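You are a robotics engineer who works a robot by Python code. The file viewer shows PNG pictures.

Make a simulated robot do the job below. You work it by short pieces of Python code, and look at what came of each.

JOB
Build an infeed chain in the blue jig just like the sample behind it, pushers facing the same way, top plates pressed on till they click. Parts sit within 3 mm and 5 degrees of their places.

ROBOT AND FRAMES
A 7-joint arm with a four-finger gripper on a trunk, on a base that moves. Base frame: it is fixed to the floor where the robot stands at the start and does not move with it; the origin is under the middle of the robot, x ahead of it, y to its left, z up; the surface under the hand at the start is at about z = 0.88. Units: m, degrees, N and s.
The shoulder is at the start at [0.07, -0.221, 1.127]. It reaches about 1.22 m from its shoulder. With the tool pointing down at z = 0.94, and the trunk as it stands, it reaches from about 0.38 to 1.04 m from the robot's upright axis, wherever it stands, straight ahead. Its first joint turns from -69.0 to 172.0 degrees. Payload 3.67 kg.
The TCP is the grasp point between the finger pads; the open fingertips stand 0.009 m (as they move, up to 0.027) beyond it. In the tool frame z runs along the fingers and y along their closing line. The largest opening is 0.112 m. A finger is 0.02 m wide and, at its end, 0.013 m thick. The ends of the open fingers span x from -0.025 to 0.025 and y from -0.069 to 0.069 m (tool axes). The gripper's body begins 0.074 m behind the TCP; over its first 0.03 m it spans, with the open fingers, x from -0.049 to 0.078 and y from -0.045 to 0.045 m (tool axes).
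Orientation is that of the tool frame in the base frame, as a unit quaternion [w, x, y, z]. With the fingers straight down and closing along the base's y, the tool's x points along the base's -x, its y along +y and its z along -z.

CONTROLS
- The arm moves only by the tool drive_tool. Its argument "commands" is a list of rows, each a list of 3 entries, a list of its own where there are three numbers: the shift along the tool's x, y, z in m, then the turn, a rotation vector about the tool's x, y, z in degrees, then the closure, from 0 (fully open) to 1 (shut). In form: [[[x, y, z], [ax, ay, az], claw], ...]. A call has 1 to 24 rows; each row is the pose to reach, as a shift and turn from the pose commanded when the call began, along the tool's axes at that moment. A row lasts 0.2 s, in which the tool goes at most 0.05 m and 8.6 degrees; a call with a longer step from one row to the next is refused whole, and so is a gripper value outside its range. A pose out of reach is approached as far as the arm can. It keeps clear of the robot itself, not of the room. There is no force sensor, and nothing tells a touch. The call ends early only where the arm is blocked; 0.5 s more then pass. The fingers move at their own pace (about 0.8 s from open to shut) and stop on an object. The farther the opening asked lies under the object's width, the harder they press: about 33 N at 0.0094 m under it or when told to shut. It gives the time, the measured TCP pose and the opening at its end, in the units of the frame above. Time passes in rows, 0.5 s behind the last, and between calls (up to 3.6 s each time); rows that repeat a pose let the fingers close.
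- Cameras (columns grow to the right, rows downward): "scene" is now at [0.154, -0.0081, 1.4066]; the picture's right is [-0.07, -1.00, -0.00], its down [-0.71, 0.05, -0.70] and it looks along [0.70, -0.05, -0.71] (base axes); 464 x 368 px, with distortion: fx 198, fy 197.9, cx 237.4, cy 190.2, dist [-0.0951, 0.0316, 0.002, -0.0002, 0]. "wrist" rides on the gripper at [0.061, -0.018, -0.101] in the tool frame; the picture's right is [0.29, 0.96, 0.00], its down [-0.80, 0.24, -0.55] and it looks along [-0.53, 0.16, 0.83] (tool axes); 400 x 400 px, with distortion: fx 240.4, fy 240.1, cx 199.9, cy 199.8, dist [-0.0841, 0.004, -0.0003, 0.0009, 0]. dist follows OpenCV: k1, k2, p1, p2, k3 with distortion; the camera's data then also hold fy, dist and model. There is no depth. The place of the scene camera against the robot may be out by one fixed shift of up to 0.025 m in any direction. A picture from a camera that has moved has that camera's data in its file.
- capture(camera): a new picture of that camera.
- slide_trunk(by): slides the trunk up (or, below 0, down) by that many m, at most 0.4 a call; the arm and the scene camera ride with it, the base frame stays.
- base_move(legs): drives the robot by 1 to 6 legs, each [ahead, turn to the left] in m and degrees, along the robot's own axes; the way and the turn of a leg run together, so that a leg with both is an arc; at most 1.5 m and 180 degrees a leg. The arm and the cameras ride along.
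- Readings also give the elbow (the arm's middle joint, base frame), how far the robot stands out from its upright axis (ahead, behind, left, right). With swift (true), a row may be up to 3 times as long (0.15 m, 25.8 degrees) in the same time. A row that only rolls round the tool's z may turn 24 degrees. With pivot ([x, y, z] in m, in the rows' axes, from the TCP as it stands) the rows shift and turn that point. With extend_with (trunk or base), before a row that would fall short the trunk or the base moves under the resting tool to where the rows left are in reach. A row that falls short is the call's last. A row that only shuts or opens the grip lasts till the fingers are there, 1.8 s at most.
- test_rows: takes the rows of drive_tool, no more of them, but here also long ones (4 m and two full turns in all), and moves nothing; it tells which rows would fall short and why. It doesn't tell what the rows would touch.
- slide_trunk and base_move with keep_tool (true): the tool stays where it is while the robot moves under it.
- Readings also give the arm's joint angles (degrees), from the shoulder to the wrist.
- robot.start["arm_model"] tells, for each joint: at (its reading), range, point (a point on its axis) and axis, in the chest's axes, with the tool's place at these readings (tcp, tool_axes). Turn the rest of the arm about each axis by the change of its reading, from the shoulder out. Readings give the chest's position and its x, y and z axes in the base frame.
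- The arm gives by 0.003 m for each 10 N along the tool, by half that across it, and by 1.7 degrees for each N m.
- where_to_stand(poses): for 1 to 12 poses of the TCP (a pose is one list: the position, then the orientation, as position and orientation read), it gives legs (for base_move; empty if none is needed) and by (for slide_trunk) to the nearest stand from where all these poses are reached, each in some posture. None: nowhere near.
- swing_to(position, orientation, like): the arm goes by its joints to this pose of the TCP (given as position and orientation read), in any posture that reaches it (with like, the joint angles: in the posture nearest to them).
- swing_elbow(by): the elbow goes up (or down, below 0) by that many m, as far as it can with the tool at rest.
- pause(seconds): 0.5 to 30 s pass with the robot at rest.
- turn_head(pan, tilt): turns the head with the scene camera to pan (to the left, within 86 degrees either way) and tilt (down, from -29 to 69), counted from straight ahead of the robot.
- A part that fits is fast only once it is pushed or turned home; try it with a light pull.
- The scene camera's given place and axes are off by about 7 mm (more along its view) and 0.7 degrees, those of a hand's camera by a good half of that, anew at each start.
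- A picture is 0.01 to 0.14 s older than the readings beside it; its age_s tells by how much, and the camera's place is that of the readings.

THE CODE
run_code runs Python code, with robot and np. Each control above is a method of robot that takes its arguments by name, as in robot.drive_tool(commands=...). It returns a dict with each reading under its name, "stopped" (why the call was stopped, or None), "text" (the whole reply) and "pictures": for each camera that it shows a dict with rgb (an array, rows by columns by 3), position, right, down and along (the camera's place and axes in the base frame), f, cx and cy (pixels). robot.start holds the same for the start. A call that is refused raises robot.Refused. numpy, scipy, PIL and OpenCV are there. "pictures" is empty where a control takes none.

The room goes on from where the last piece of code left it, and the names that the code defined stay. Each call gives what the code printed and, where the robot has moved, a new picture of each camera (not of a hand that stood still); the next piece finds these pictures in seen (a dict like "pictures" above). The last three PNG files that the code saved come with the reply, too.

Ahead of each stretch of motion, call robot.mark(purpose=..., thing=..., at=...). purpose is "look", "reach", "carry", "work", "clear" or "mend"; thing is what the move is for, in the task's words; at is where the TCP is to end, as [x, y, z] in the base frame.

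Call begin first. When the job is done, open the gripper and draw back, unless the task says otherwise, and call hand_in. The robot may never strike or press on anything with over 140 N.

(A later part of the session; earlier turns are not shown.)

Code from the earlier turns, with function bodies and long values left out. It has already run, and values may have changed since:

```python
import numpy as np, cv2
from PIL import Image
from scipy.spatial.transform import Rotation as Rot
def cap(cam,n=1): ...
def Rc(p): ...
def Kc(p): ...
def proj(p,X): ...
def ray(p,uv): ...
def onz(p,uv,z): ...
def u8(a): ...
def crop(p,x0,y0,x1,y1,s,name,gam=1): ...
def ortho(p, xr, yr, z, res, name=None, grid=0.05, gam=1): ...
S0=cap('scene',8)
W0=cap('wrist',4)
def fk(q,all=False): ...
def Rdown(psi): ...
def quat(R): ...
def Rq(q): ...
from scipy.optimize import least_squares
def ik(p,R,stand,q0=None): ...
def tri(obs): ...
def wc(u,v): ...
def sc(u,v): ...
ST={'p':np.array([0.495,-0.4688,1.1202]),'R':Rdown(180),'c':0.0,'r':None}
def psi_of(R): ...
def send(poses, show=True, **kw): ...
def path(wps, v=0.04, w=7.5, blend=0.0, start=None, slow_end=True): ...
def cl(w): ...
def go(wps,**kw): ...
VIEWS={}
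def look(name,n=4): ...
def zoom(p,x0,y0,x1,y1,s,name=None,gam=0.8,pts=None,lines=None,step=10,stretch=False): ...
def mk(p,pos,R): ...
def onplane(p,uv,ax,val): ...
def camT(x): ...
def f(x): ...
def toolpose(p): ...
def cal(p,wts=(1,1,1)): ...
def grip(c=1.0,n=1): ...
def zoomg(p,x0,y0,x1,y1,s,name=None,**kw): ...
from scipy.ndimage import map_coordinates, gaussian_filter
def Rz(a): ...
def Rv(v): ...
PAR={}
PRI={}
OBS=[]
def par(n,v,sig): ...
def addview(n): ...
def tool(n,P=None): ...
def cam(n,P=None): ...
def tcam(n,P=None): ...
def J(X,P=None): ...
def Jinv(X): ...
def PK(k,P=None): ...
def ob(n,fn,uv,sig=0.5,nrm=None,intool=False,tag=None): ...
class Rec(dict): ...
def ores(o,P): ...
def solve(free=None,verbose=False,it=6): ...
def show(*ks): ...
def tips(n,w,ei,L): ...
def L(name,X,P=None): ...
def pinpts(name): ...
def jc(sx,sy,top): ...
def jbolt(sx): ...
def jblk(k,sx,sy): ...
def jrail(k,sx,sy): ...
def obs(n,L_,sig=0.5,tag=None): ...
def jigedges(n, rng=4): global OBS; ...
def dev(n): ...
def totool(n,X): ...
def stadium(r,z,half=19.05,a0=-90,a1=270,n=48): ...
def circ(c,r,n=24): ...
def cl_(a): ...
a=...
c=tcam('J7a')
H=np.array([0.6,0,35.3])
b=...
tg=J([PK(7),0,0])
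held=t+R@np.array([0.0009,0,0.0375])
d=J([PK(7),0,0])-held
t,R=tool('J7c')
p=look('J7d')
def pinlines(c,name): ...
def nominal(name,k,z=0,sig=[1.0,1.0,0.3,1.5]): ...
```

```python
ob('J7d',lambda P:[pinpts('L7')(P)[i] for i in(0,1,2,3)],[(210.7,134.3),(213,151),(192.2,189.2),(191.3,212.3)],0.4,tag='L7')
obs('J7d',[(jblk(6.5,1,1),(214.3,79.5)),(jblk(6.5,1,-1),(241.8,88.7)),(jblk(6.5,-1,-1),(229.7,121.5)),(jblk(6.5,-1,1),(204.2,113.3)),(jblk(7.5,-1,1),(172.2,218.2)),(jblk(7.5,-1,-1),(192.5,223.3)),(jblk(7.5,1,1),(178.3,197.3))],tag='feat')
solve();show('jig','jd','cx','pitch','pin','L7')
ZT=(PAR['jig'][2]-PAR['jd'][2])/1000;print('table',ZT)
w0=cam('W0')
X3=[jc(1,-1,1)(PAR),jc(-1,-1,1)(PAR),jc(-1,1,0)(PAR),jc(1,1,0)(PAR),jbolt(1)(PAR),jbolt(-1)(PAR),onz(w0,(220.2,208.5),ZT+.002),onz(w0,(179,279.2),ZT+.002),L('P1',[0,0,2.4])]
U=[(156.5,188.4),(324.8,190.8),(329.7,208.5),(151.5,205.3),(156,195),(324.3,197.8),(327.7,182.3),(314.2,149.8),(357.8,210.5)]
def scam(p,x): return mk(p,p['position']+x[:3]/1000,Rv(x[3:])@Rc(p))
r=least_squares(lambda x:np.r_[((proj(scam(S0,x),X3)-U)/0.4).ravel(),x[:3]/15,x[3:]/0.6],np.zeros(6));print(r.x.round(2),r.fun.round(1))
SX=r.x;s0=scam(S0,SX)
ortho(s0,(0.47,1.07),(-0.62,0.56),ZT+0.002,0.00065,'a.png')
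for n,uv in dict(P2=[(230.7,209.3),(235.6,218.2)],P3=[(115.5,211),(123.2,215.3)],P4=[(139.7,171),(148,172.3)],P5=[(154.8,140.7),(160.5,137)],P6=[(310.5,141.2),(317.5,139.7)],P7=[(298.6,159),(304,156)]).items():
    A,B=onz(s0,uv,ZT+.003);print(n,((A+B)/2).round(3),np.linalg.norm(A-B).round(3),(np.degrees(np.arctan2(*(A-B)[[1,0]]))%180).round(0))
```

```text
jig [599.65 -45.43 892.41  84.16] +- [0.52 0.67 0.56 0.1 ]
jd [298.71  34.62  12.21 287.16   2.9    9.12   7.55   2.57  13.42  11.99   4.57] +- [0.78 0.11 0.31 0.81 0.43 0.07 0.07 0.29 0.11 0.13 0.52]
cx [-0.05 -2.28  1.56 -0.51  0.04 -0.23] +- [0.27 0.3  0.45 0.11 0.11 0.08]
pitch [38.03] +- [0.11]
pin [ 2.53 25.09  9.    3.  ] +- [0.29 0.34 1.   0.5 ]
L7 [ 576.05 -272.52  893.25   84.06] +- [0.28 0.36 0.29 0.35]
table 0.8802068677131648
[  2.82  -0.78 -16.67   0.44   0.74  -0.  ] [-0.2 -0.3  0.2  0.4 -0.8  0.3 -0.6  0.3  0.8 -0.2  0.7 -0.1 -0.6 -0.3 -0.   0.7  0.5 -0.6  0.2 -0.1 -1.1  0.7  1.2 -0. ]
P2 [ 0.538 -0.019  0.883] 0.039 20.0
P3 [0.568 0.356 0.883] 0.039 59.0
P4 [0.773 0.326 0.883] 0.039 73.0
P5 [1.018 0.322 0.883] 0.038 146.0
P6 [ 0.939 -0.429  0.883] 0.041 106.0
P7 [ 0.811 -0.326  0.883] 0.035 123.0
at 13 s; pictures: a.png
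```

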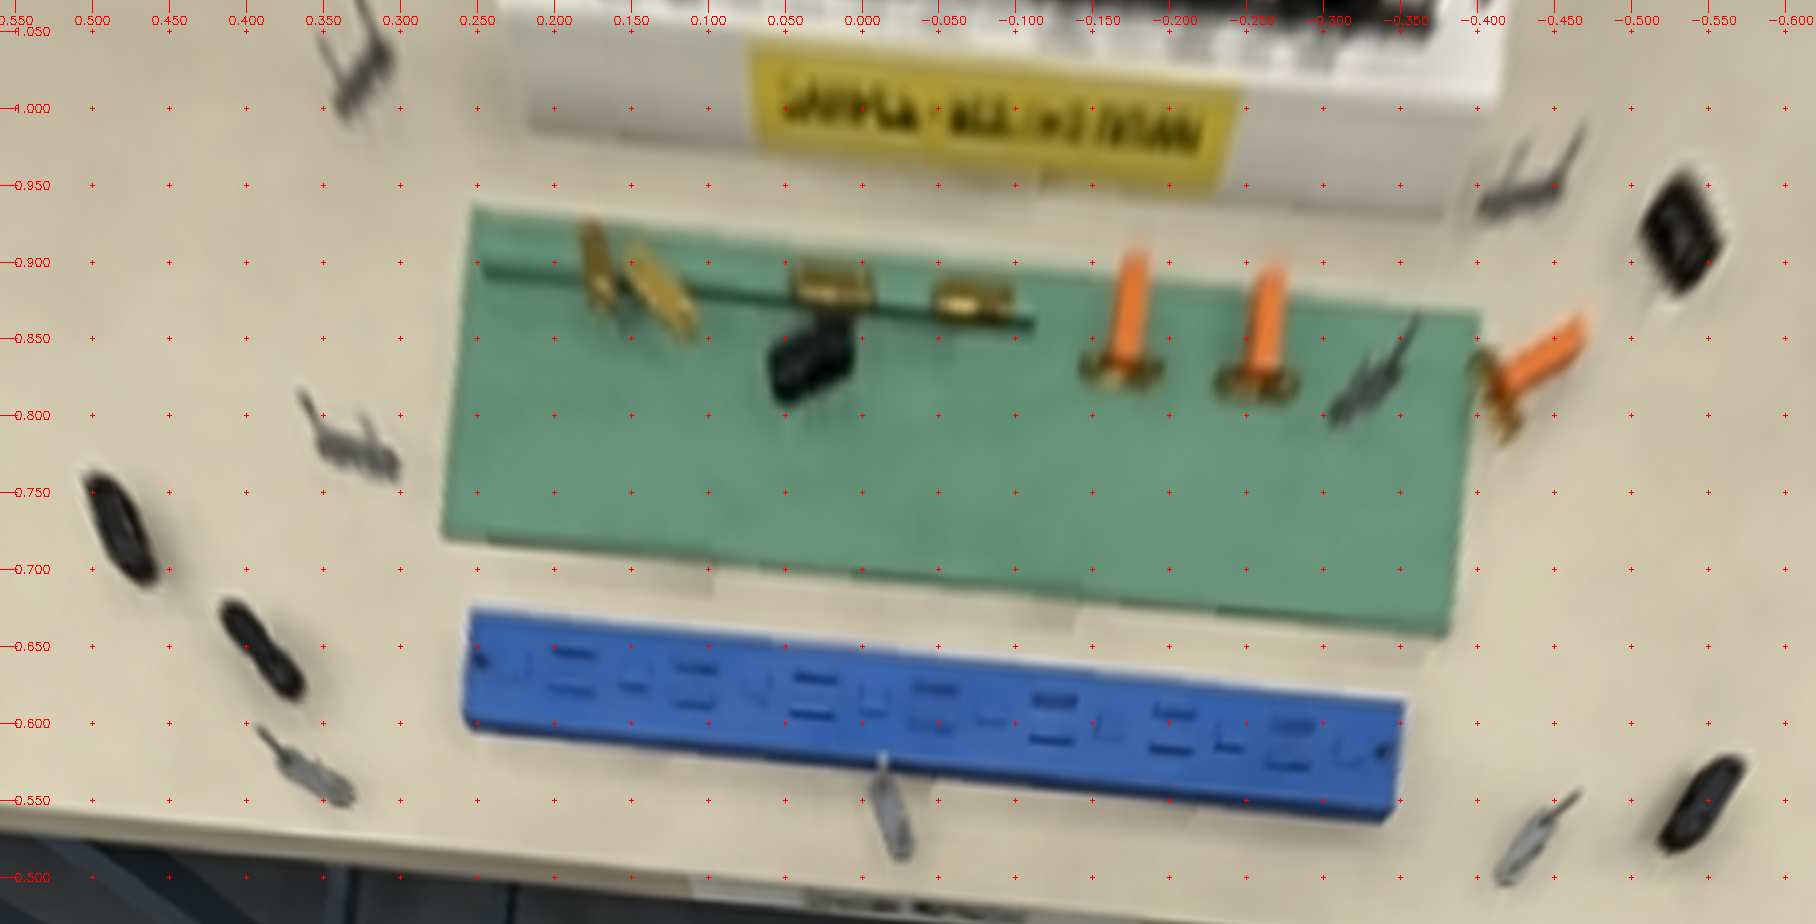

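```python
from scipy.ndimage import binary_dilation, binary_opening, binary_fill_holes, label
def fmask(im):
    g=im.astype(float);m=(g[...,0]<75)&(g[...,2]<110)
    m=binary_opening(m,iterations=1);lb,_=label(m);m=binary_fill_holes(lb==lb[390,200]);return m
MASK={40:fmask(VIEWS['P1a']['rgb']),30:fmask(VIEWS['P1b']['rgb'])}
def outline_stadium(r,half=19.03,ds=1.5):
    a=np.linspace(-np.pi/2,np.pi/2,int(np.pi*r/ds));xs=np.arange(-half+ds,half-ds/2,ds)
    P=np.vstack([np.c_[half+r*np.cos(a),r*np.sin(a)],np.c_[-xs,xs*0+r]]);N=np.vstack([np.c_[np.cos(a),np.sin(a)],np.c_[xs*0,xs*0+1]])
    return np.vstack([P,-P]),np.vstack([N,-N])
def grads(im,sg=0.7):
    g=np.sqrt(np.clip(im.astype(float),0,None)+5)
    return np.stack([np.stack([gaussian_filter(g[...,k],sg,order=o) for k in range(3)],-1) for o in((0,1),(1,0))],-1)
def samp(A,uv):
    sh=A.shape[2:];B=A.reshape(A.shape[:2]+(-1,))
    return np.stack([map_coordinates(B[...,k],[uv[...,1],uv[...,0]],order=1,mode='nearest') for k in range(B.shape[2])],-1).reshape(uv.shape[:-1]+sh)
def model_pts(c,q,shape):
    # shape: list of (P2,N2,zlow,zhigh); silhouette of each prism
    Xs=[];Ns=[];Rq_=Rz(q[3]) if len(q)==4 else Rz(q[3])@Rot.from_euler('xy',q[4:6],degrees=True).as_matrix()
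    cl0=(c['position']*1000-q[:3])@Rq_
    for P2,N2,z0,z1 in shape:
        vis=((cl0[:2]-P2)*N2).sum(1)>0
        Xs.append(np.c_[P2,np.where(vis,z0,z1)]);Ns.append(np.c_[-N2[:,1],N2[:,0],N2[:,0]*0])
    X=np.vstack(Xs);T=np.vstack(Ns)
    a=proj(c,(X@Rq_.T+q[:3])/1000);b=proj(c,((X+0.2*T)@Rq_.T+q[:3])/1000);t=b-a;t/=np.linalg.norm(t,axis=1)[:,None]
    return a,np.c_[-t[:,1],t[:,0]]
from scipy.optimize import minimize
def fitpart(c,q0,shape,mask=None,rng=(8,8,12),free=(0,1,3),pol=None):
    q0=np.array(q0,float);M=None if mask is None else binary_dilation(mask,iterations=3).astype(float)[...,None]
    def score(q,G):
        a,n=model_pts(c,q,shape);g=(samp(G,a)*n[:,None,:]).sum(-1)
        v=np.sqrt(np.linalg.norm(g,axis=1)+0.02)
        ok=(a>2).all(1)&(a<397).all(1)
        w=ok*1.0 if M is None else ok*(1-samp(M,a)[:,0])
        return (v*w).sum()/(w.sum()+5)
    G=grads(c['rgb'],1.3);best=[]
    if rng[0]>0:
        for dx in np.arange(-rng[0],rng[0]+.1,1.6):
            for dy in np.arange(-rng[1],rng[1]+.1,1.6):
                for dp in np.arange(-rng[2],rng[2]+.1,4):
                    q=q0.copy();q[[0,1,3]]+=[dx,dy,dp];best.append((score(q,G),q))
        best.sort(key=lambda t:-t[0]);best=[b[1] for b in best[:3]]
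    else: best=[q0]
    out=[];G2=grads(c['rgb'],0.7);free=list(free)
    for q in best:
        for G_ in (G,G2):
            def f(x): z=q.copy();z[free]+=x;return -score(z,G_)
            r=minimize(f,np.zeros(len(free)),method='Nelder-Mead',options=dict(initial_simplex=np.vstack([np.zeros(len(free)),np.eye(len(free))*0.8]),xatol=0.02,fatol=1e-5))
            q=q.copy();q[free]+=r.x
        out.append((r.fun,q))
    return min(out,key=lambda t:t[0])[1]
PINSH=[outline_stadium(8.9)+(0,2.4)]
def showfit(c,q,shape,name='a.png',extra=None,pad=22,s=6):
    a,n=model_pts(c,np.array(q,float),shape);x0,y0=np.maximum(a.min(0).astype(int)-pad,0);x1,y1=np.minimum(a.max(0).astype(int)+pad,400)
    z=zoom(c,x0,y0,x1,y1,s,lines=extra)
    for u,v in a: cv2.circle(z,(int(round((u-x0+.5)*s-.5)),int(round((v-y0+.5)*s-.5))),1,(255,0,255),-1)
    if name: Image.fromarray(z).save(name)
    return z
def Lq(q,X): return (np.asarray(X,float)@Rz(q[3]).T+np.array(q[:3]))/1000
def pintops(c,q): return [proj(c,Lq(q,circ([s_*19.03,0,27.5],1.8))) for s_ in(1,-1)]
def view(n,k=4): look(n,k);addview(n);return cam(n)
q=fitpart(cam('P1a'),[522,-430,880.2,140],PINSH,MASK[40]);print('test',q.round(2),PAR['P1'].round(2))
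def reach(xy,psi,z=0.975,w=0.04,up=0.045,via=None):
    p0=ST['p'].copy();wp=[(np.r_[p0[:2],p0[2]+up],ST['R'],ST['c'])]+(via or [])+[([xy[0],xy[1],z],Rdown(psi),cl(w))]
    return go(wp,blend=0.6,v=0.045)
robot.mark(purpose="reach",thing="pin link on the green mat",at=[0.811,-0.326,0.92])
reach((0.811,-0.326),123)
c=view('P7a');q=fitpart(c,[811,-326,882,123],PINSH,MASK[40]);print(q.round(1));showfit(c,q,PINSH,extra=pintops(c,q))
crop(c,0,0,400,320,3,'b.png',0.8)
```

```text
test [ 521.03 -431.64  880.2   136.31] [ 518.47 -433.36  879.53  145.08]
t 15.1 cmd [ 0.811 -0.326  0.975] psi 123.0 err mm [ 0.2 -0.2  0.1] deg [ 0.05  0.1  -0.07] w 0.0394 q [138.5, 1.3, -10.2, 91.3, 7.8, -47.9, 43.3] trunk 0.265
[ 808.2 -326.6  882.   128. ]
at 15 s; pictures: scene, wrist, a.png, b.png
```

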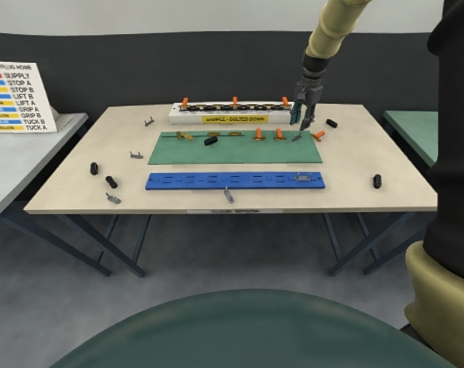

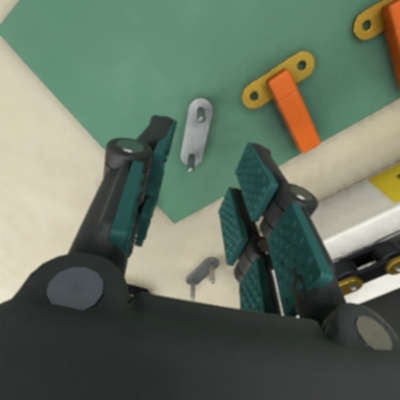

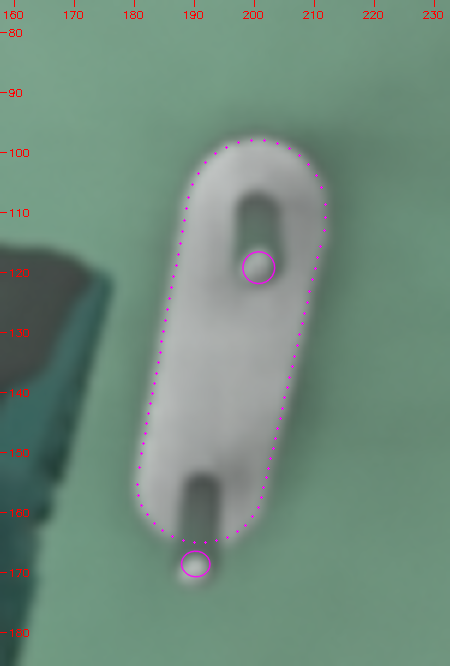

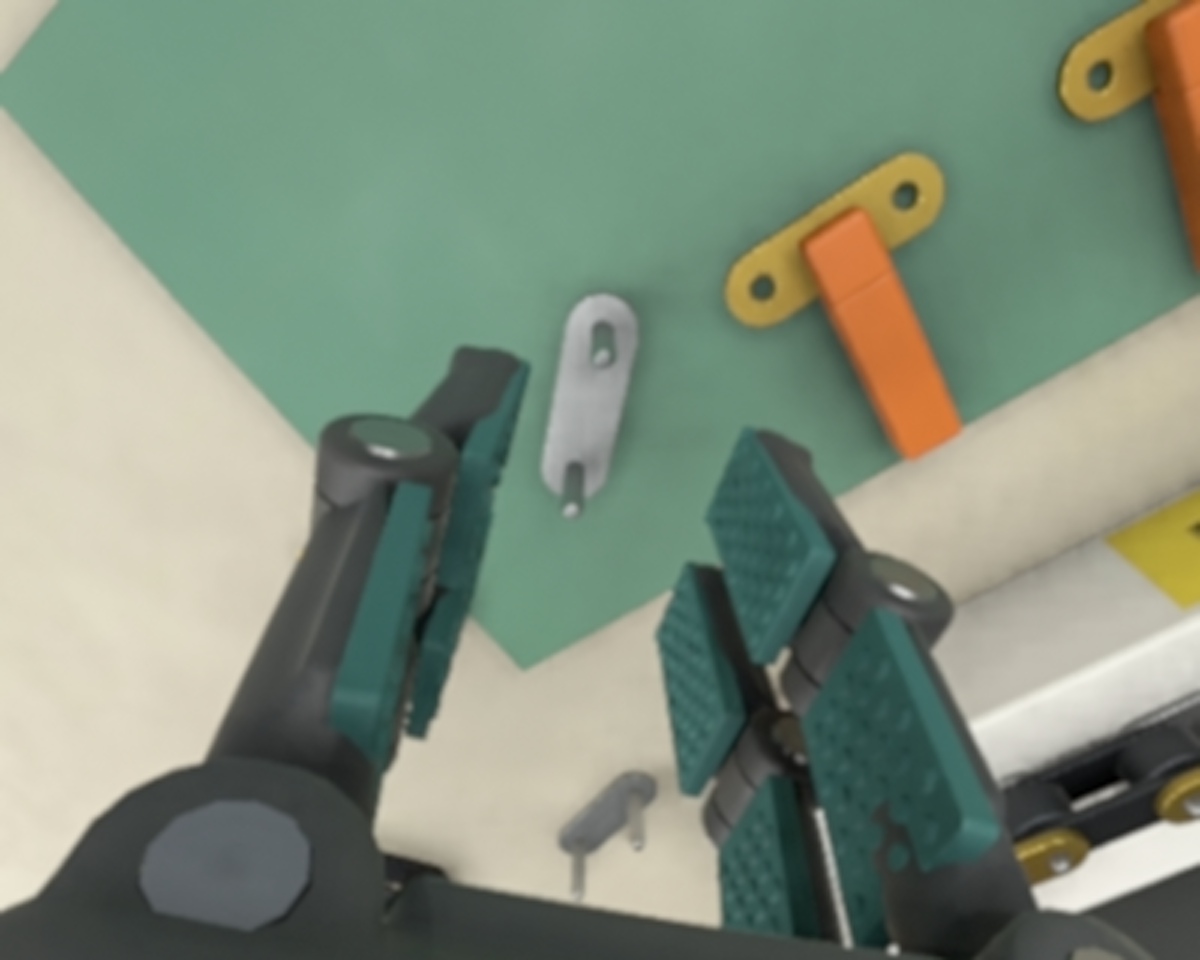

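```python
def jortho(n,X0,xr,yr,z,res=0.2):
    xs=np.arange(xr[0],xr[1]+1e-6,res);ys=np.arange(yr[0],yr[1]+1e-6,res);Y,X=np.meshgrid(ys,xs)
    uv=proj(cam(n),J(np.stack([X+X0,Y,X*0+z],-1))).astype(np.float32)
    g=VIEWS[n]['rgb'].astype(np.float32);g=np.log(g[...,2]*.6+g[...,1]*.4+5)
    a=cv2.remap(g,uv[...,0],uv[...,1],cv2.INTER_CUBIC,borderMode=cv2.BORDER_REPLICATE)
    return (gaussian_filter(a,0.3/res)-gaussian_filter(a,1.5/res)).astype(np.float32)
def subpk(S):
    i,j=np.unravel_index(np.argmax(S),S.shape);i=np.clip(i,1,S.shape[0]-2);j=np.clip(j,1,S.shape[1]-2)
    f=lambda a,b,c:0.5*(a-c)/(a-2*b+c)
    return i+f(*S[i-1:i+2,j]),j+f(*S[i,j-1:j+2]),S[i,j]
def jigmatch(n,k,ref='J7b',kr=7,rails=True,m=3):
    out=[]
    for xr,yr,z in ([((34,51),(-11,11),2.5)]+([((58,72),(-17,17),4.0)] if rails else [])):
        T=jortho(ref,PK(kr),xr,yr,z);I=jortho(n,PK(k),(xr[0]-m,xr[1]+m),(yr[0]-m,yr[1]+m),z)
        i,j,sc_=subpk(cv2.matchTemplate(I,T,cv2.TM_CCOEFF_NORMED));d=np.array([i*.2-m,j*.2-m,0]);X=np.array([np.mean(xr),0,z])
        out.append((d[:2].round(2).tolist(),round(float(sc_),2)))
        if sc_>0.5: ob(n,lambda P,X=X:J(X+[PK(k,P),0,0],P),proj(cam(n),J(X+d+[PK(k),0,0])),0.45,tag='match')
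    return out
def blob(im,uv,r=3.5):
    g=gaussian_filter(im[...,0].astype(float),1.2);u,v=uv
    x0,y0=int(round(u-r)),int(round(v-r));S=g[y0:y0+int(2*r)+2,x0:x0+int(2*r)+2];i,j,_=subpk(S);return np.array([x0+j,y0+i])
def pin_pick(name,q,k):
    R=Rdown(q[3]);go([(np.array(q[:3])/1000+[0,0,0.0375]-np.r_[dev(name+'a')[0][:2],0]/2000,R,cl(0.03))],v=0.03)
    c=view(name+'b');q2=fitpart(c,q,PINSH,MASK[30],rng=(0,0,0));h=totool(name+'b',q2[:3]/1000)*1000
    print('in hand before grip',h.round(1),'yaw',(q2[3]-psi_of(tool(name+'b')[1])).round(1))
    z=showfit(c,q2,PINSH,None,extra=pintops(c,q2),pad=18,s=5);Image.fromarray(z).save('a.png')
    assert abs(h[0])<2.5 and abs(h[1])<3
    r=grip(1.0);assert 0.004<r['grip_width']<0.008
    return h
def pin_carry(k,h,psi=None,via=None,up=0.05):
    psi=PAR['jig'][3] if psi is None else psi
    R=Rdown(psi);tg=J([PK(k),0,0])-R@np.array([h[0],0,h[2]])/1000
    robot.mark(purpose="carry",thing="pin link to pocket %d of the jig"%k,at=tg.tolist())
    p0=ST['p'].copy()
    go([(p0+[0,0,up],ST['R'],1)]+(via or [])+[(tg+[0,0,0.042],R,1),(tg+[0,0,0.007],R,1)],blend=0.5,v=0.045)
    return pin_check('J%db'%k,k,h)
def pin_check(n,k,h):
    view(n);jigedges(n);solve(['v'+n]);print(jigmatch(n,k,rails=k>1));solve(['v'+n,'jig','pitch']);jigedges(n);solve(['v'+n,'jig'])
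    c=tcam(n);zt=(h[2]-27.5)/1000;im=VIEWS[n]['rgb']
    U=[blob(im,proj(c,[(h[0]+s_*19.03)/1000,0,zt])) for s_ in(1,-1)];A=onz(c,U,zt)*1000
    print('pin tops in hand',A.round(2).tolist(),'dev',dev(n))
    hh=np.array([(A[:,0].mean()+h[0])/2,A[:,1].mean(),h[2]]);t,R=tool(n);d=J([PK(k),0,0])-(t+R@hh/1000)
    print('to go',(d*1000).round(2),'yaw err',round((psi_of(R)-PAR['jig'][3]+90)%180-90,2))
    cc=cam(n);jd=PAR['jd']
    ls=[proj(cc,cl_(np.array([jblk(k-.5,a,b)(PAR) for a,b in[(1,1),(1,-1),(-1,-1),(-1,1)]]))),proj(c,(stadium(9,0,a0=-70,a1=70)+hh-[0,0,2.4])/1000)]
    zoom(VIEWS[n],175,40,265,220,5,'b.png',lines=ls,pts=U)
    return d
h=pin_pick('P7',q,6)
d=pin_carry(6,h)
```

```text
t 16.0 cmd [ 0.8081 -0.3269  0.9195] psi 128.0 err mm [-1.3  1.5  0.9] deg [ 0.25  0.26 -0.01] w 0.0298 q [134.9, 2.7, -8.8, 92.2, 6.5, -43.2, 39.2] trunk 0.265
in hand before grip [-1.4  0.2 37.9] yaw 0.0
t 16.8 cmd [ 0.8081 -0.3269  0.9195] psi 128.0 err mm [-1.2  1.2  0.6] deg [ 0.16 -0.2  -0.01] w 0.0061 q [135.1, 2.7, -8.8, 92.6, 6.5, -42.5, 39.2] trunk 0.265
t 19.1 cmd [ 0.5843 -0.1954  0.9374] psi 84.2 err mm [-0.7  0.9  0.6] deg [-0.32  0.02  0.16] w 0.0061 q [152.9, -12.1, -3.6, 126.6, 25.8, -29.1, 75.0] trunk 0.265
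[([0.44, -0.03], 0.82), ([0.24, -0.06], 0.92)]
pin tops in hand [[17.82, 0.51, 10.45], [-22.77, 0.9, 10.45]] dev (array([-0.99,  0.77,  0.21]), array([-0.25,  0.15,  0.24]))
to go [ 0.44  0.   -7.19] yaw err 0.25
at 19 s; pictures: scene, wrist, a.png, b.png
```

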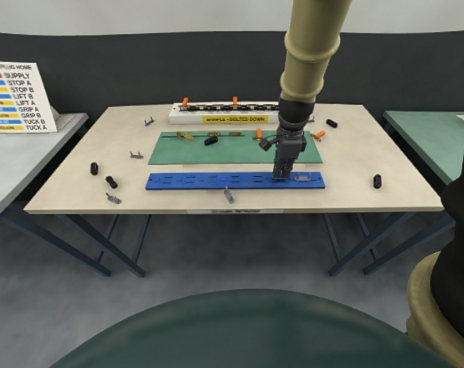

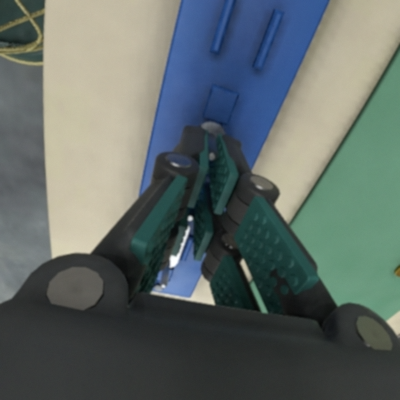

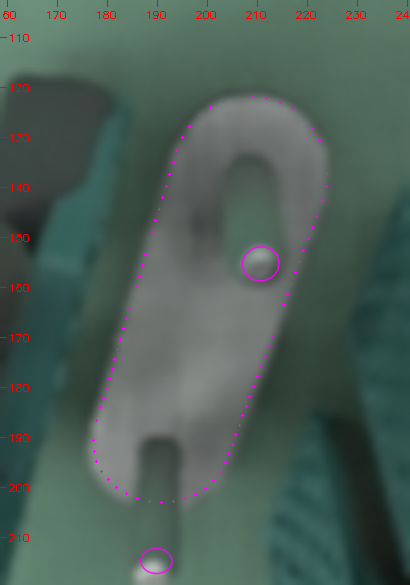

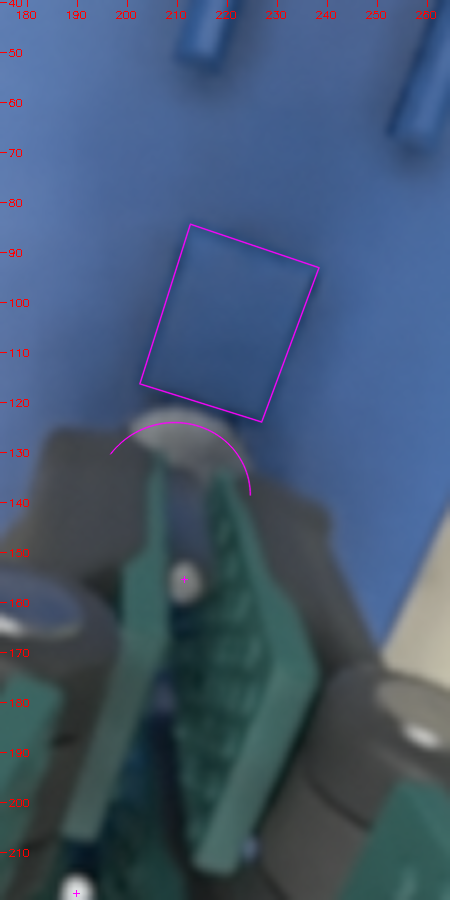

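```python
par('P7',q,[10,10,10,5])
ob('P7a',pinpts('P7'),[(200.6,110.2),(200.8,119),(191,156.7),(189.8,169.4)],0.4,tag='P7')
ob('P7b',pinpts('P7'),[(208.4,138.2),(210.7,155.3),(190.6,193.7),(188.8,217.3)],0.4,tag='P7')
solve();show('P7','jig','cx','pin')
h=totool('P7b',PAR['P7'][:3]/1000)*1000;print(h)
for o in OBS:
    if o['tag']=='P7': print((ores(o,PAR)*o['sig']).round(1))
def arcfit(n,h,r=9.0):
    # near end of the held plate: x, y in the hand at known z
    c=tcam(n);G=grads(c['rgb'],0.7);best=[]
    A=stadium(r,0,a0=-35,a1=55,n=25);N=A-[19.05,0,0];N/=r
    for dx in np.arange(-3,3.01,.1):
        for dy in np.arange(-1.2,1.21,.15):
            X=A+[h[0]+dx,dy,h[2]-2.4];a=proj(c,X/1000);nn=proj(c,(X+N*.2)/1000)-a;nn/=np.linalg.norm(nn,axis=1)[:,None]
            g=(samp(G,a)*nn[:,None,:]).sum(-1);best.append(((-g[:,0]).sum(),h[0]+dx,dy))
    return np.array(max(best)[1:])
def pin_check(n,k,h,new=True):
    if new:
        view(n);jigedges(n);solve(['v'+n]);print(jigmatch(n,k,rails=k>1));solve(['v'+n,'jig','pitch']);jigedges(n);solve(['v'+n,'jig'])
    c=tcam(n);zt=(h[2]-27.5)/1000;im=VIEWS[n]['rgb']
    U=[blob(im,proj(c,[(h[0]+s_*19.03)/1000,0,zt])) for s_ in(1,-1)];A=onz(c,U,zt)*1000;af=arcfit(n,h)
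    print('pin tops in hand',A.round(2).tolist(),'arc',af.round(2),'dev',dev(n))
    hh=np.array([np.median([A[0,0]-19.03,h[0],af[0]]),(A[0,1]+af[1])/2,h[2]]);t,R=tool(n);d=J([PK(k),0,0])-(t+R@hh/1000)
    print('held',hh.round(2),'to go',(d*1000).round(2),'yaw err',round((psi_of(R)-PAR['jig'][3]+90)%180-90,2))
    cc=cam(n)
    ls=[proj(cc,cl_(np.array([jblk(k-.5,a,b)(PAR) for a,b in[(1,1),(1,-1),(-1,-1),(-1,1)]]))),proj(c,(stadium(9,0,a0=-70,a1=70)+hh-[0,0,2.4])/1000)]
    zoom(VIEWS[n],175,70,265,225,5,'b.png',lines=ls,pts=U)
    return d
print(arcfit('J7b',[0.9,0,37.2]))
d=pin_check('J6b',6,h,False)
```

```text
P7 [ 807.14 -325.96  886.84  128.04] +- [0.49 0.46 0.96 0.29]
jig [599.97 -45.22 892.3   84.12] +- [0.46 0.62 0.55 0.09]
cx [-0.03 -2.18  1.61 -0.48  0.03 -0.2 ] +- [0.26 0.28 0.44 0.1  0.11 0.08]
pin [ 2.55 24.84  9.    3.  ] +- [0.29 0.28 1.   0.5 ]
[ 0.33570996 -0.5329867  33.06262963]
[-0.2  0.  -0.   0.  -0.1 -0.4  0.3  0.3]
[ 0.1 -0.2 -0.   0.3 -0.4 -0.2  0.3 -0. ]
[ 1.7 -0.3]
pin tops in hand [[19.75, -0.38, 5.56], [-19.02, -0.02, 5.56]] arc [ 0.94 -0.45] dev (array([-0.82,  0.84,  0.27]), array([-0.25,  0.15,  0.23]))
held [ 0.72 -0.41 33.06] to go [  1.29  -2.79 -12.26] yaw err 0.28
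at 19 s; pictures: b.png
```

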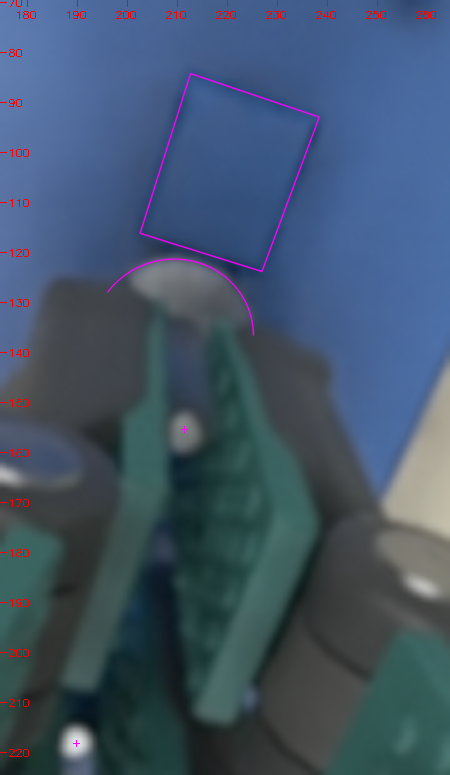

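```python
ZM=0.8862
def pin_set(k,d):
    p0=ST['p'].copy();R=ST['R']
    robot.mark(purpose="carry",thing="pin link into pocket %d of the jig"%k,at=(p0+d).tolist())
    send([(p0+[d[0],d[1],d[2]+0.006],R,1),(p0+[d[0],d[1],d[2]+0.002],R,1),(p0+d+[0,0,-0.0003],R,1)])
    robot.mark(purpose="clear",thing="pin link in pocket %d"%k,at=ST['p'].tolist())
    grip(cl(0.03))
    n='J%dd'%k;view(n);jigedges(n);solve(['v'+n]);jigmatch(n,k,rails=k>1);solve(['v'+n])
    c=cam(n);q0=np.r_[J([PK(k),0,0])*1000,PAR['jig'][3]];q=fitpart(c,q0,[outline_stadium(9.1)+(2.4,2.4)],MASK[30],rng=(0,0,0))
    print('seat',(Jinv(q[:3]/1000)-[PK(k),0,0]).round(2),(q[3]-q0[3]).round(2))
    par('L%d'%k,q,[.5,.5,.4,.7])
    showfit(c,q,[outline_stadium(9.1)+(2.4,2.4)],'c.png',extra=pintops(c,q),pad=20,s=5)
pin_set(6,d)
def test(poses):
    rows=[[(ST['R'].T@(np.array(p)-ST['p'])).tolist(),np.degrees(Rot.from_matrix(ST['R'].T@R).as_rotvec()).tolist(),float(c)] for p,R,c in poses]
    print(robot.test_rows(commands=rows)['text'])
test([([0.584,-0.195,1.0],Rdown(84),.5),([0.95,-0.2,1.1],Rdown(150),.5),([0.939,-0.429,0.975],Rdown(106),.5),([0.939,-0.429,0.917],Rdown(106),.5)])
test([([0.584,-0.195,1.0],Rdown(84),.5),([0.568,0.356,0.975],Rdown(59),.5),([0.568,0.356,0.917],Rdown(59),.5)])
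test([([0.584,-0.195,1.0],Rdown(84),.5),([0.773,0.326,0.975],Rdown(73),.5),([0.773,0.326,0.917],Rdown(73),.5)])
test([([0.584,-0.195,1.0],Rdown(84),.5),([0.538,-0.019,0.975],Rdown(20),.5),([0.538,-0.019,0.917],Rdown(20),.5)])
```

```text
t 19.9 cmd [ 0.5856 -0.1982  0.9248] psi 84.2 err mm [0.4 0.4 2.2] deg [-0.15  0.17  0.25] w 0.0061 q [151.5, -11.6, -3.7, 126.4, 25.9, -28.0, 74.6] trunk 0.265
t 20.7 cmd [ 0.5856 -0.1982  0.9248] psi 84.2 err mm [-0.  -0.4  0.7] deg [-0.15  0.17  0.25] w 0.0298 q [151.4, -11.5, -3.7, 126.4, 26.0, -27.7, 74.5] trunk 0.265
seat [-0.73 -0.7   0.  ] 0.25
every row is in reach
would fall short: row 2, 3 (row 2: the arm would meet the robot's body; short by 0.138 m and 6.0 degrees; another posture of the arm reaches the last pose; with extend_with the robot looks for a place from which the rows are in reach)
every row is in reach
would fall short: row 3 (row 3: the arm would meet the robot's body; short by 0.017 m and 0.0 degrees; another posture of the arm reaches the last pose; with extend_with the robot looks for a place from which the rows are in reach)
at 21 s; pictures: scene, wrist, c.png
```

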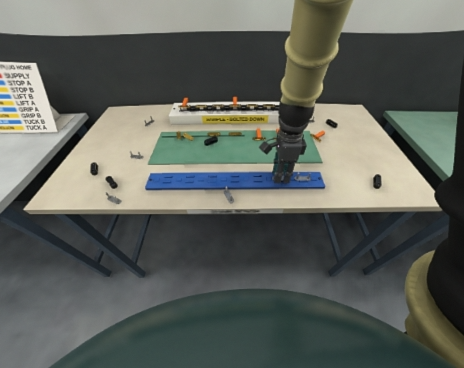

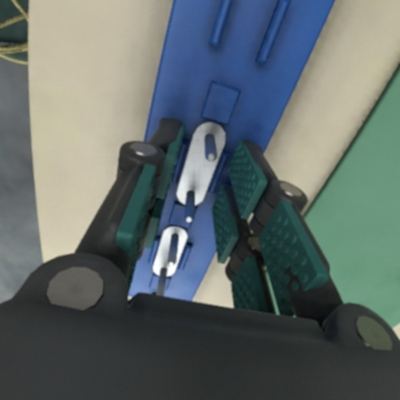

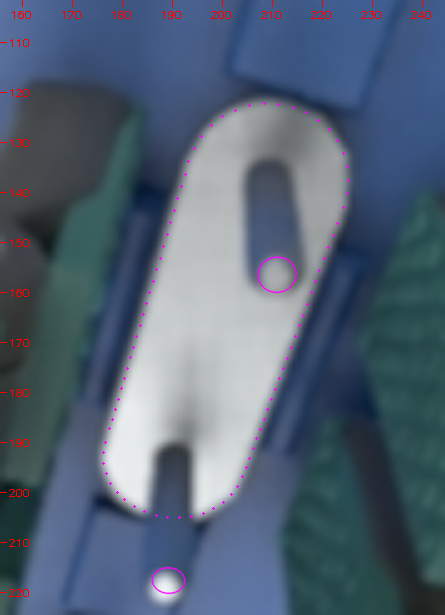

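```python
Rl=Rot.from_euler('y',-25,degrees=True).as_matrix()@Rdown(188);pl=np.array([0.965,-0.10,1.17])
cp,cR=camT(PAR['cx']);vc=mk(W0,pl+Rl@cp,Rl@cR)
print(proj(vc,[[1.14,0.22,0.89],[1.11,-0.08,0.89],[1.08,-0.38,0.89],[1.04,0.17,0.95],[0.99,-0.33,0.95]]).round(0))
test([([0.586,-0.198,1.0],Rdown(84),.5),(pl,Rl,.5),([0.939,-0.429,0.975],Rdown(106),.5)])
robot.mark(purpose="look",thing="the sample and the sixth black link behind it",at=pl.tolist())
p0=ST['p'].copy()
go([(p0+[0,0,0.05],ST['R'],ST['c']),(pl,Rl,cl(0.04))],blend=0.6,v=0.045,w=8)
c=view('S1',8)
crop(c,0,0,400,200,4,'a.png',0.8)
```

```text
[[329. 179.]
 [206. 103.]
 [ 21.   2.]
 [361. 164.]
 [ 23. -46.]]
every row is in reach
t 24.5 cmd [ 0.965 -0.1    1.17 ] psi 188.8 err mm [1.4 0.1 0.1] deg [ 0.08 -0.11  0.24] w 0.0396 q [141.5, -1.8, 11.9, 73.3, -13.9, -44.3, 8.8] trunk 0.265
at 25 s; pictures: scene, wrist, a.png
```

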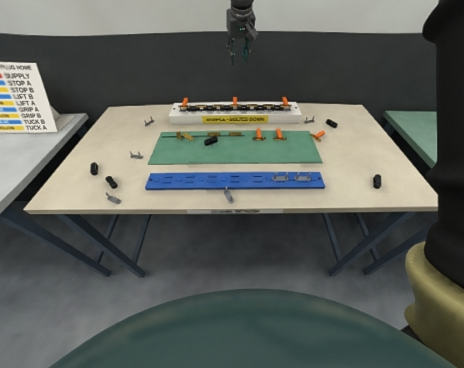

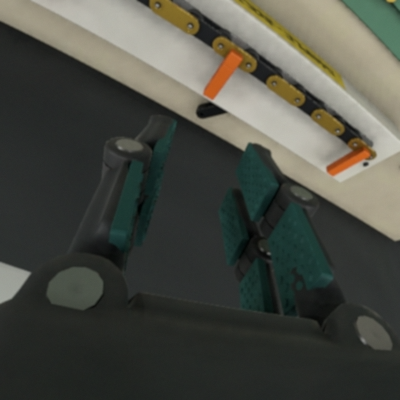

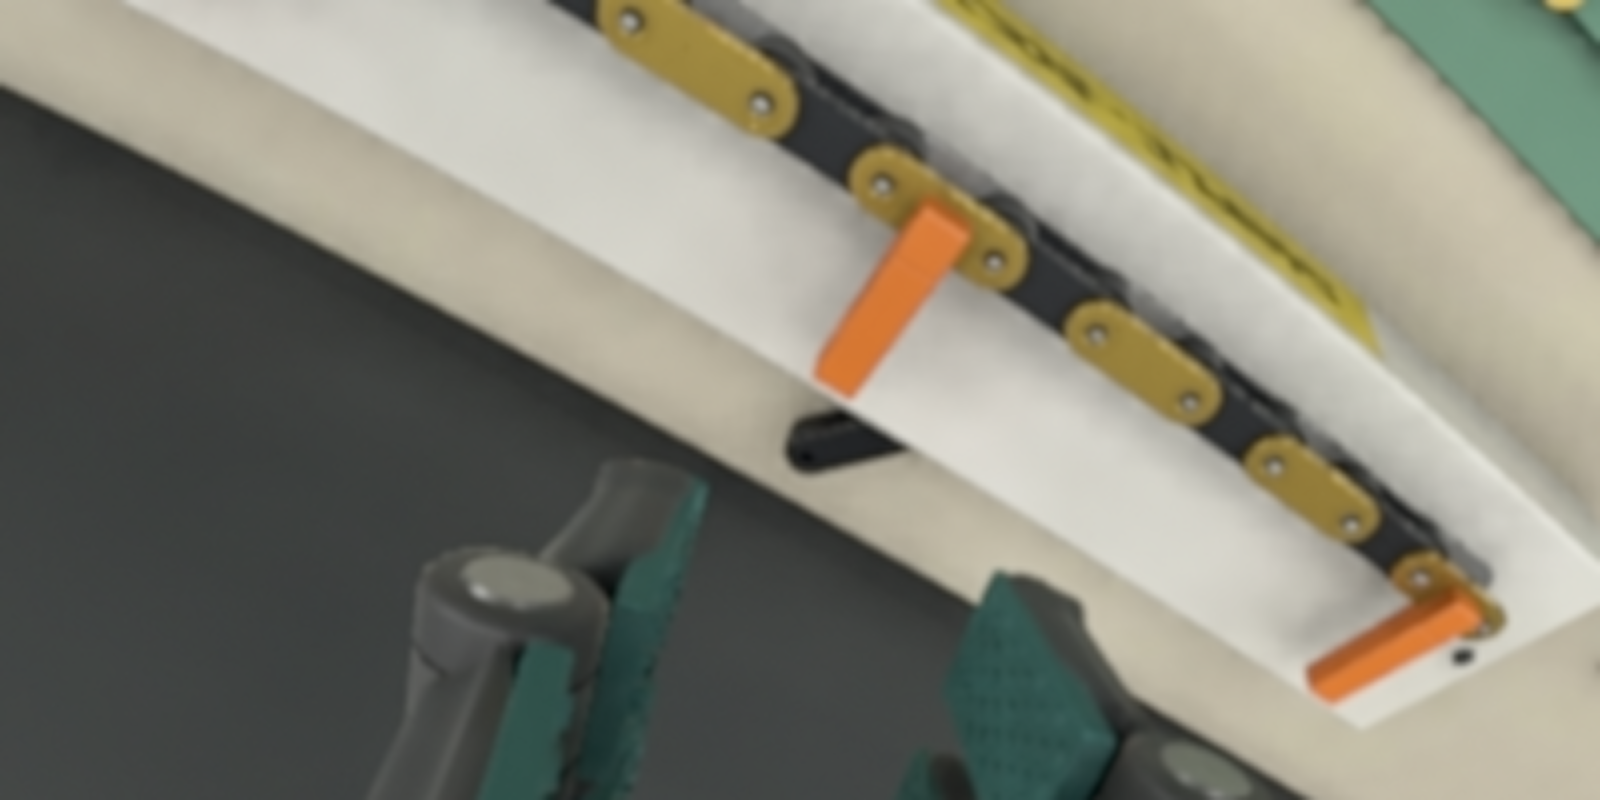

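```python
c=cam('S1');k4=lambda u,v:((u+.5)/4-.5,(v+.5)/4-.5)
print('link far hole',onz(c,k4(807,456),0.899),'other',onz(c,k4(880,437),0.899))
print('table far edge',onz(c,[k4(0,87),k4(560,375),k4(975,605),k4(1290,798)],0.880).round(3))
s0=scam(S0,SX)
for n,a,b in [('back left top',k4(1363,728),(182.2,120)),('front left top',k4(1604,578),(176.5,132.8)),('bolt',k4(1463,657),(182,125.7)),('mid pusher tip',k4(830,385),(241.5,115.3))]:
    X,e=tri([(c,a),(s0,b)]);print(n,X.round(4),e)
print('back edge',onz(c,[k4(130,5),k4(850,410),k4(1363,728)],0.93).round(3))
for z in (0.95,0.957,0.965):
    A=onz(c,[k4(*u) for u in [(629,21),(761,103),(882,185),(994,261),(1096,334),(1190,401),(1274,466),(1351,524),(1420,579)]],z);print(z,A[[2,3]].round(4).tolist(),(np.linalg.norm(np.diff(A,axis=0),axis=1)*1000).round(1))
c7=cam('P7a');A,B=onz(c7,[(212,263),(192.5,278)],ZT+.003);print('P6',(A+B)/2,np.degrees(np.arctan2(*(A-B)[[1,0]])))
robot.mark(purpose="reach",thing="pin link right of the sample",at=[0.939,-0.429,0.917])
go([([0.939,-0.42,1.06],Rdown(115),cl(0.04)),([0.939,-0.429,0.995],Rdown(106),cl(0.04))],blend=0.8,v=0.045,w=8)
c=view('P6a');q=fitpart(c,[939,-429,880.2,106],PINSH,MASK[40]);print(q.round(1));showfit(c,q,PINSH,extra=pintops(c,q))
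crop(c,0,0,400,320,3,'b.png',0.8)
```

```text
link far hole [ 1.12813279 -0.0783833   0.899     ] other [ 1.10414625 -0.05590177  0.899     ]
table far edge [[ 1.133 -0.431  0.88 ]
 [ 1.158 -0.188  0.88 ]
 [ 1.181  0.034  0.88 ]
 [ 1.212  0.275  0.88 ]]
back left top [1.1045 0.203  0.9304] [array([0.14, 0.43]), array([0.11, 0.16])]
front left top [0.9946 0.2162 0.9205] [array([0.51, 1.35]), array([0.35, 0.39])]
bolt [1.0481 0.1976 0.9295] [array([-0.07, -0.2 ]), array([-0.06, -0.04])]
mid pusher tip [ 1.0485 -0.0916  0.9671] [array([0.69, 0.69]), array([0.24, 0.1 ])]
back edge [[ 1.051 -0.335  0.93 ]
 [ 1.078 -0.077  0.93 ]
 [ 1.104  0.202  0.93 ]]
0.95 [[0.9941, -0.1042, 0.95], [0.9978, -0.0655, 0.95]] [39.2 39.  38.8 39.  39.  39.5 39.2 39.6]
0.957 [[0.9911, -0.1047, 0.957], [0.9947, -0.067, 0.957]] [38.2 38.  37.9 38.1 38.1 38.6 38.2 38.7]
0.965 [[0.9876, -0.1054, 0.965], [0.9911, -0.0688, 0.965]] [37.1 37.  36.8 37.  37.  37.5 37.1 37.5]
P6 [ 0.93985752 -0.42964613  0.88320687] 99.30703294156811
t 27.4 cmd [ 0.939 -0.429  0.995] psi 106.0 err mm [0.5 0.2 0.4] deg [-0.05 -0.25 -0.15] w 0.0396 q [125.4, 8.8, -11.6, 61.3, 5.1, -63.8, 58.1] trunk 0.265
[ 942.4 -432.7  880.2  104.1]
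at 27 s; pictures: scene, wrist, a.png, b.png
```

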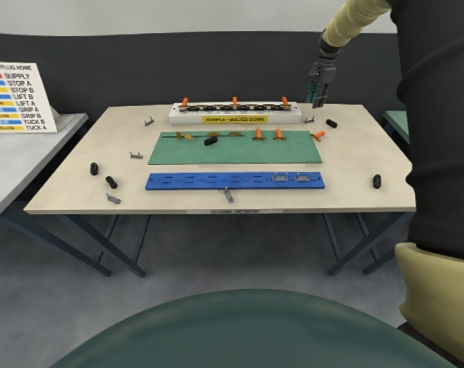

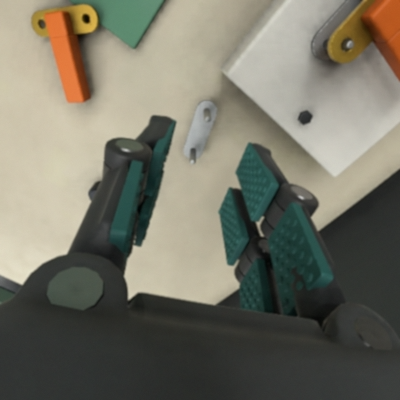

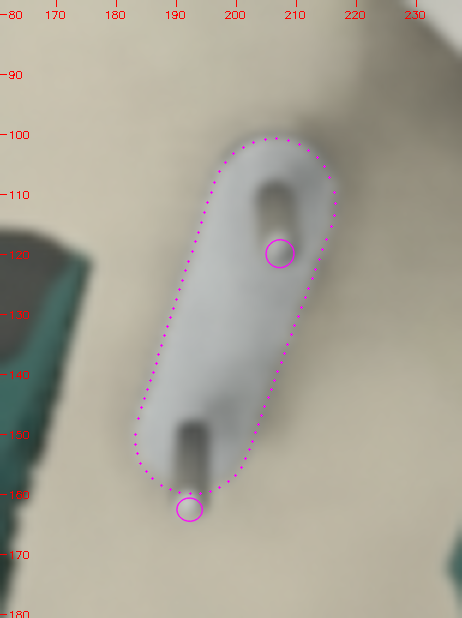

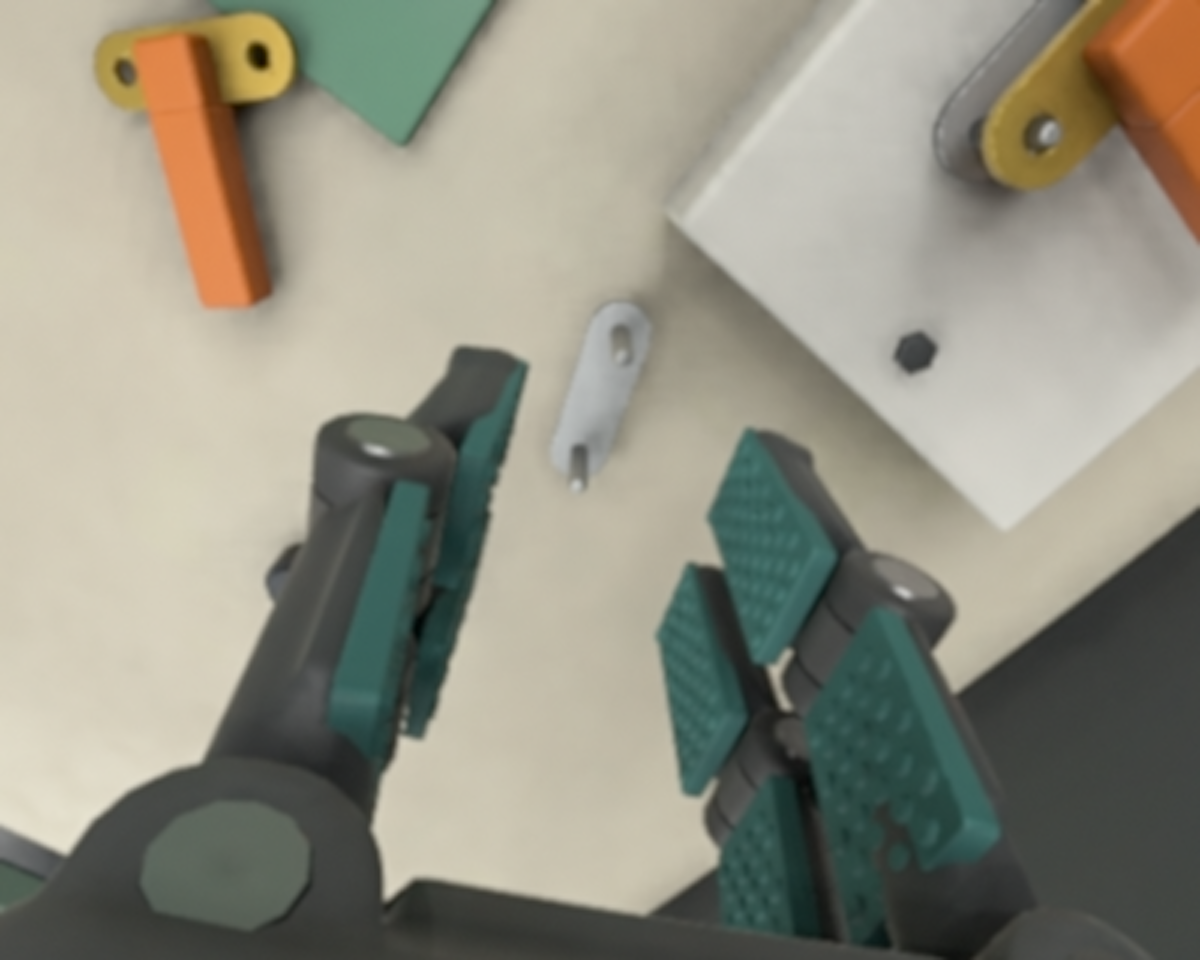

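```python
cs=onz(c,[(223,71),(335.5,176.5)],0.93);print(cs)
e=(cs[1]-cs[0])[:2];e/=np.linalg.norm(e);nrm=np.array([e[1],-e[0]])
R=Rdown(q[3]);print('clearance',[round(float((q[:2]/1000+(R@[0.025,y,0])[:2]-cs[0][:2])@nrm),4) for y in (-0.04,0.04)])
h=pin_pick('P6',q,5)
d=pin_carry(5,h,up=0.08)
```

```text
[[ 0.92499909 -0.37897787  0.93      ]
 [ 1.04452568 -0.39032731  0.93      ]]
clearance [0.0416, 0.0149]
t 29.0 cmd [ 0.9422 -0.4327  0.9177] psi 104.1 err mm [0.4 1.6 0.7] deg [-0.14 -0.18 -0.29] w 0.0293 q [120.5, 9.0, -11.5, 61.6, 6.1, -58.6, 59.3] trunk 0.265
in hand before grip [-0.1 -0.4 38.2] yaw -0.2
t 30.0 cmd [ 0.9422 -0.4327  0.9177] psi 104.1 err mm [0.7 0.4 0.8] deg [-0.14 -0.18 -0.29] w 0.006 q [120.5, 9.0, -11.5, 61.5, 6.1, -58.6, 59.4] trunk 0.265
t 33.7 cmd [ 0.5922 -0.1209  0.9375] psi 84.1 err mm [-1.6  1.9  1.6] deg [ 0.24 -0.09  0.21] w 0.006 q [153.4, -13.2, 4.9, 124.4, 20.3, -28.9, 88.3] trunk 0.265
[([0.59, -0.16], 0.86), ([0.33, -0.07], 0.95)]
pin tops in hand [[18.43, -0.3, 10.72], [-20.24, 0.38, 10.72]] arc [ 0.19 -0.3 ] dev (array([-0.07,  1.18,  1.04]), array([ 0.15, -0.04,  0.16]))
held [-0.11 -0.3  38.22] to go [ 0.35 -1.31 -8.03] yaw err 0.17
at 34 s; pictures: scene, wrist, a.png, b.png
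```

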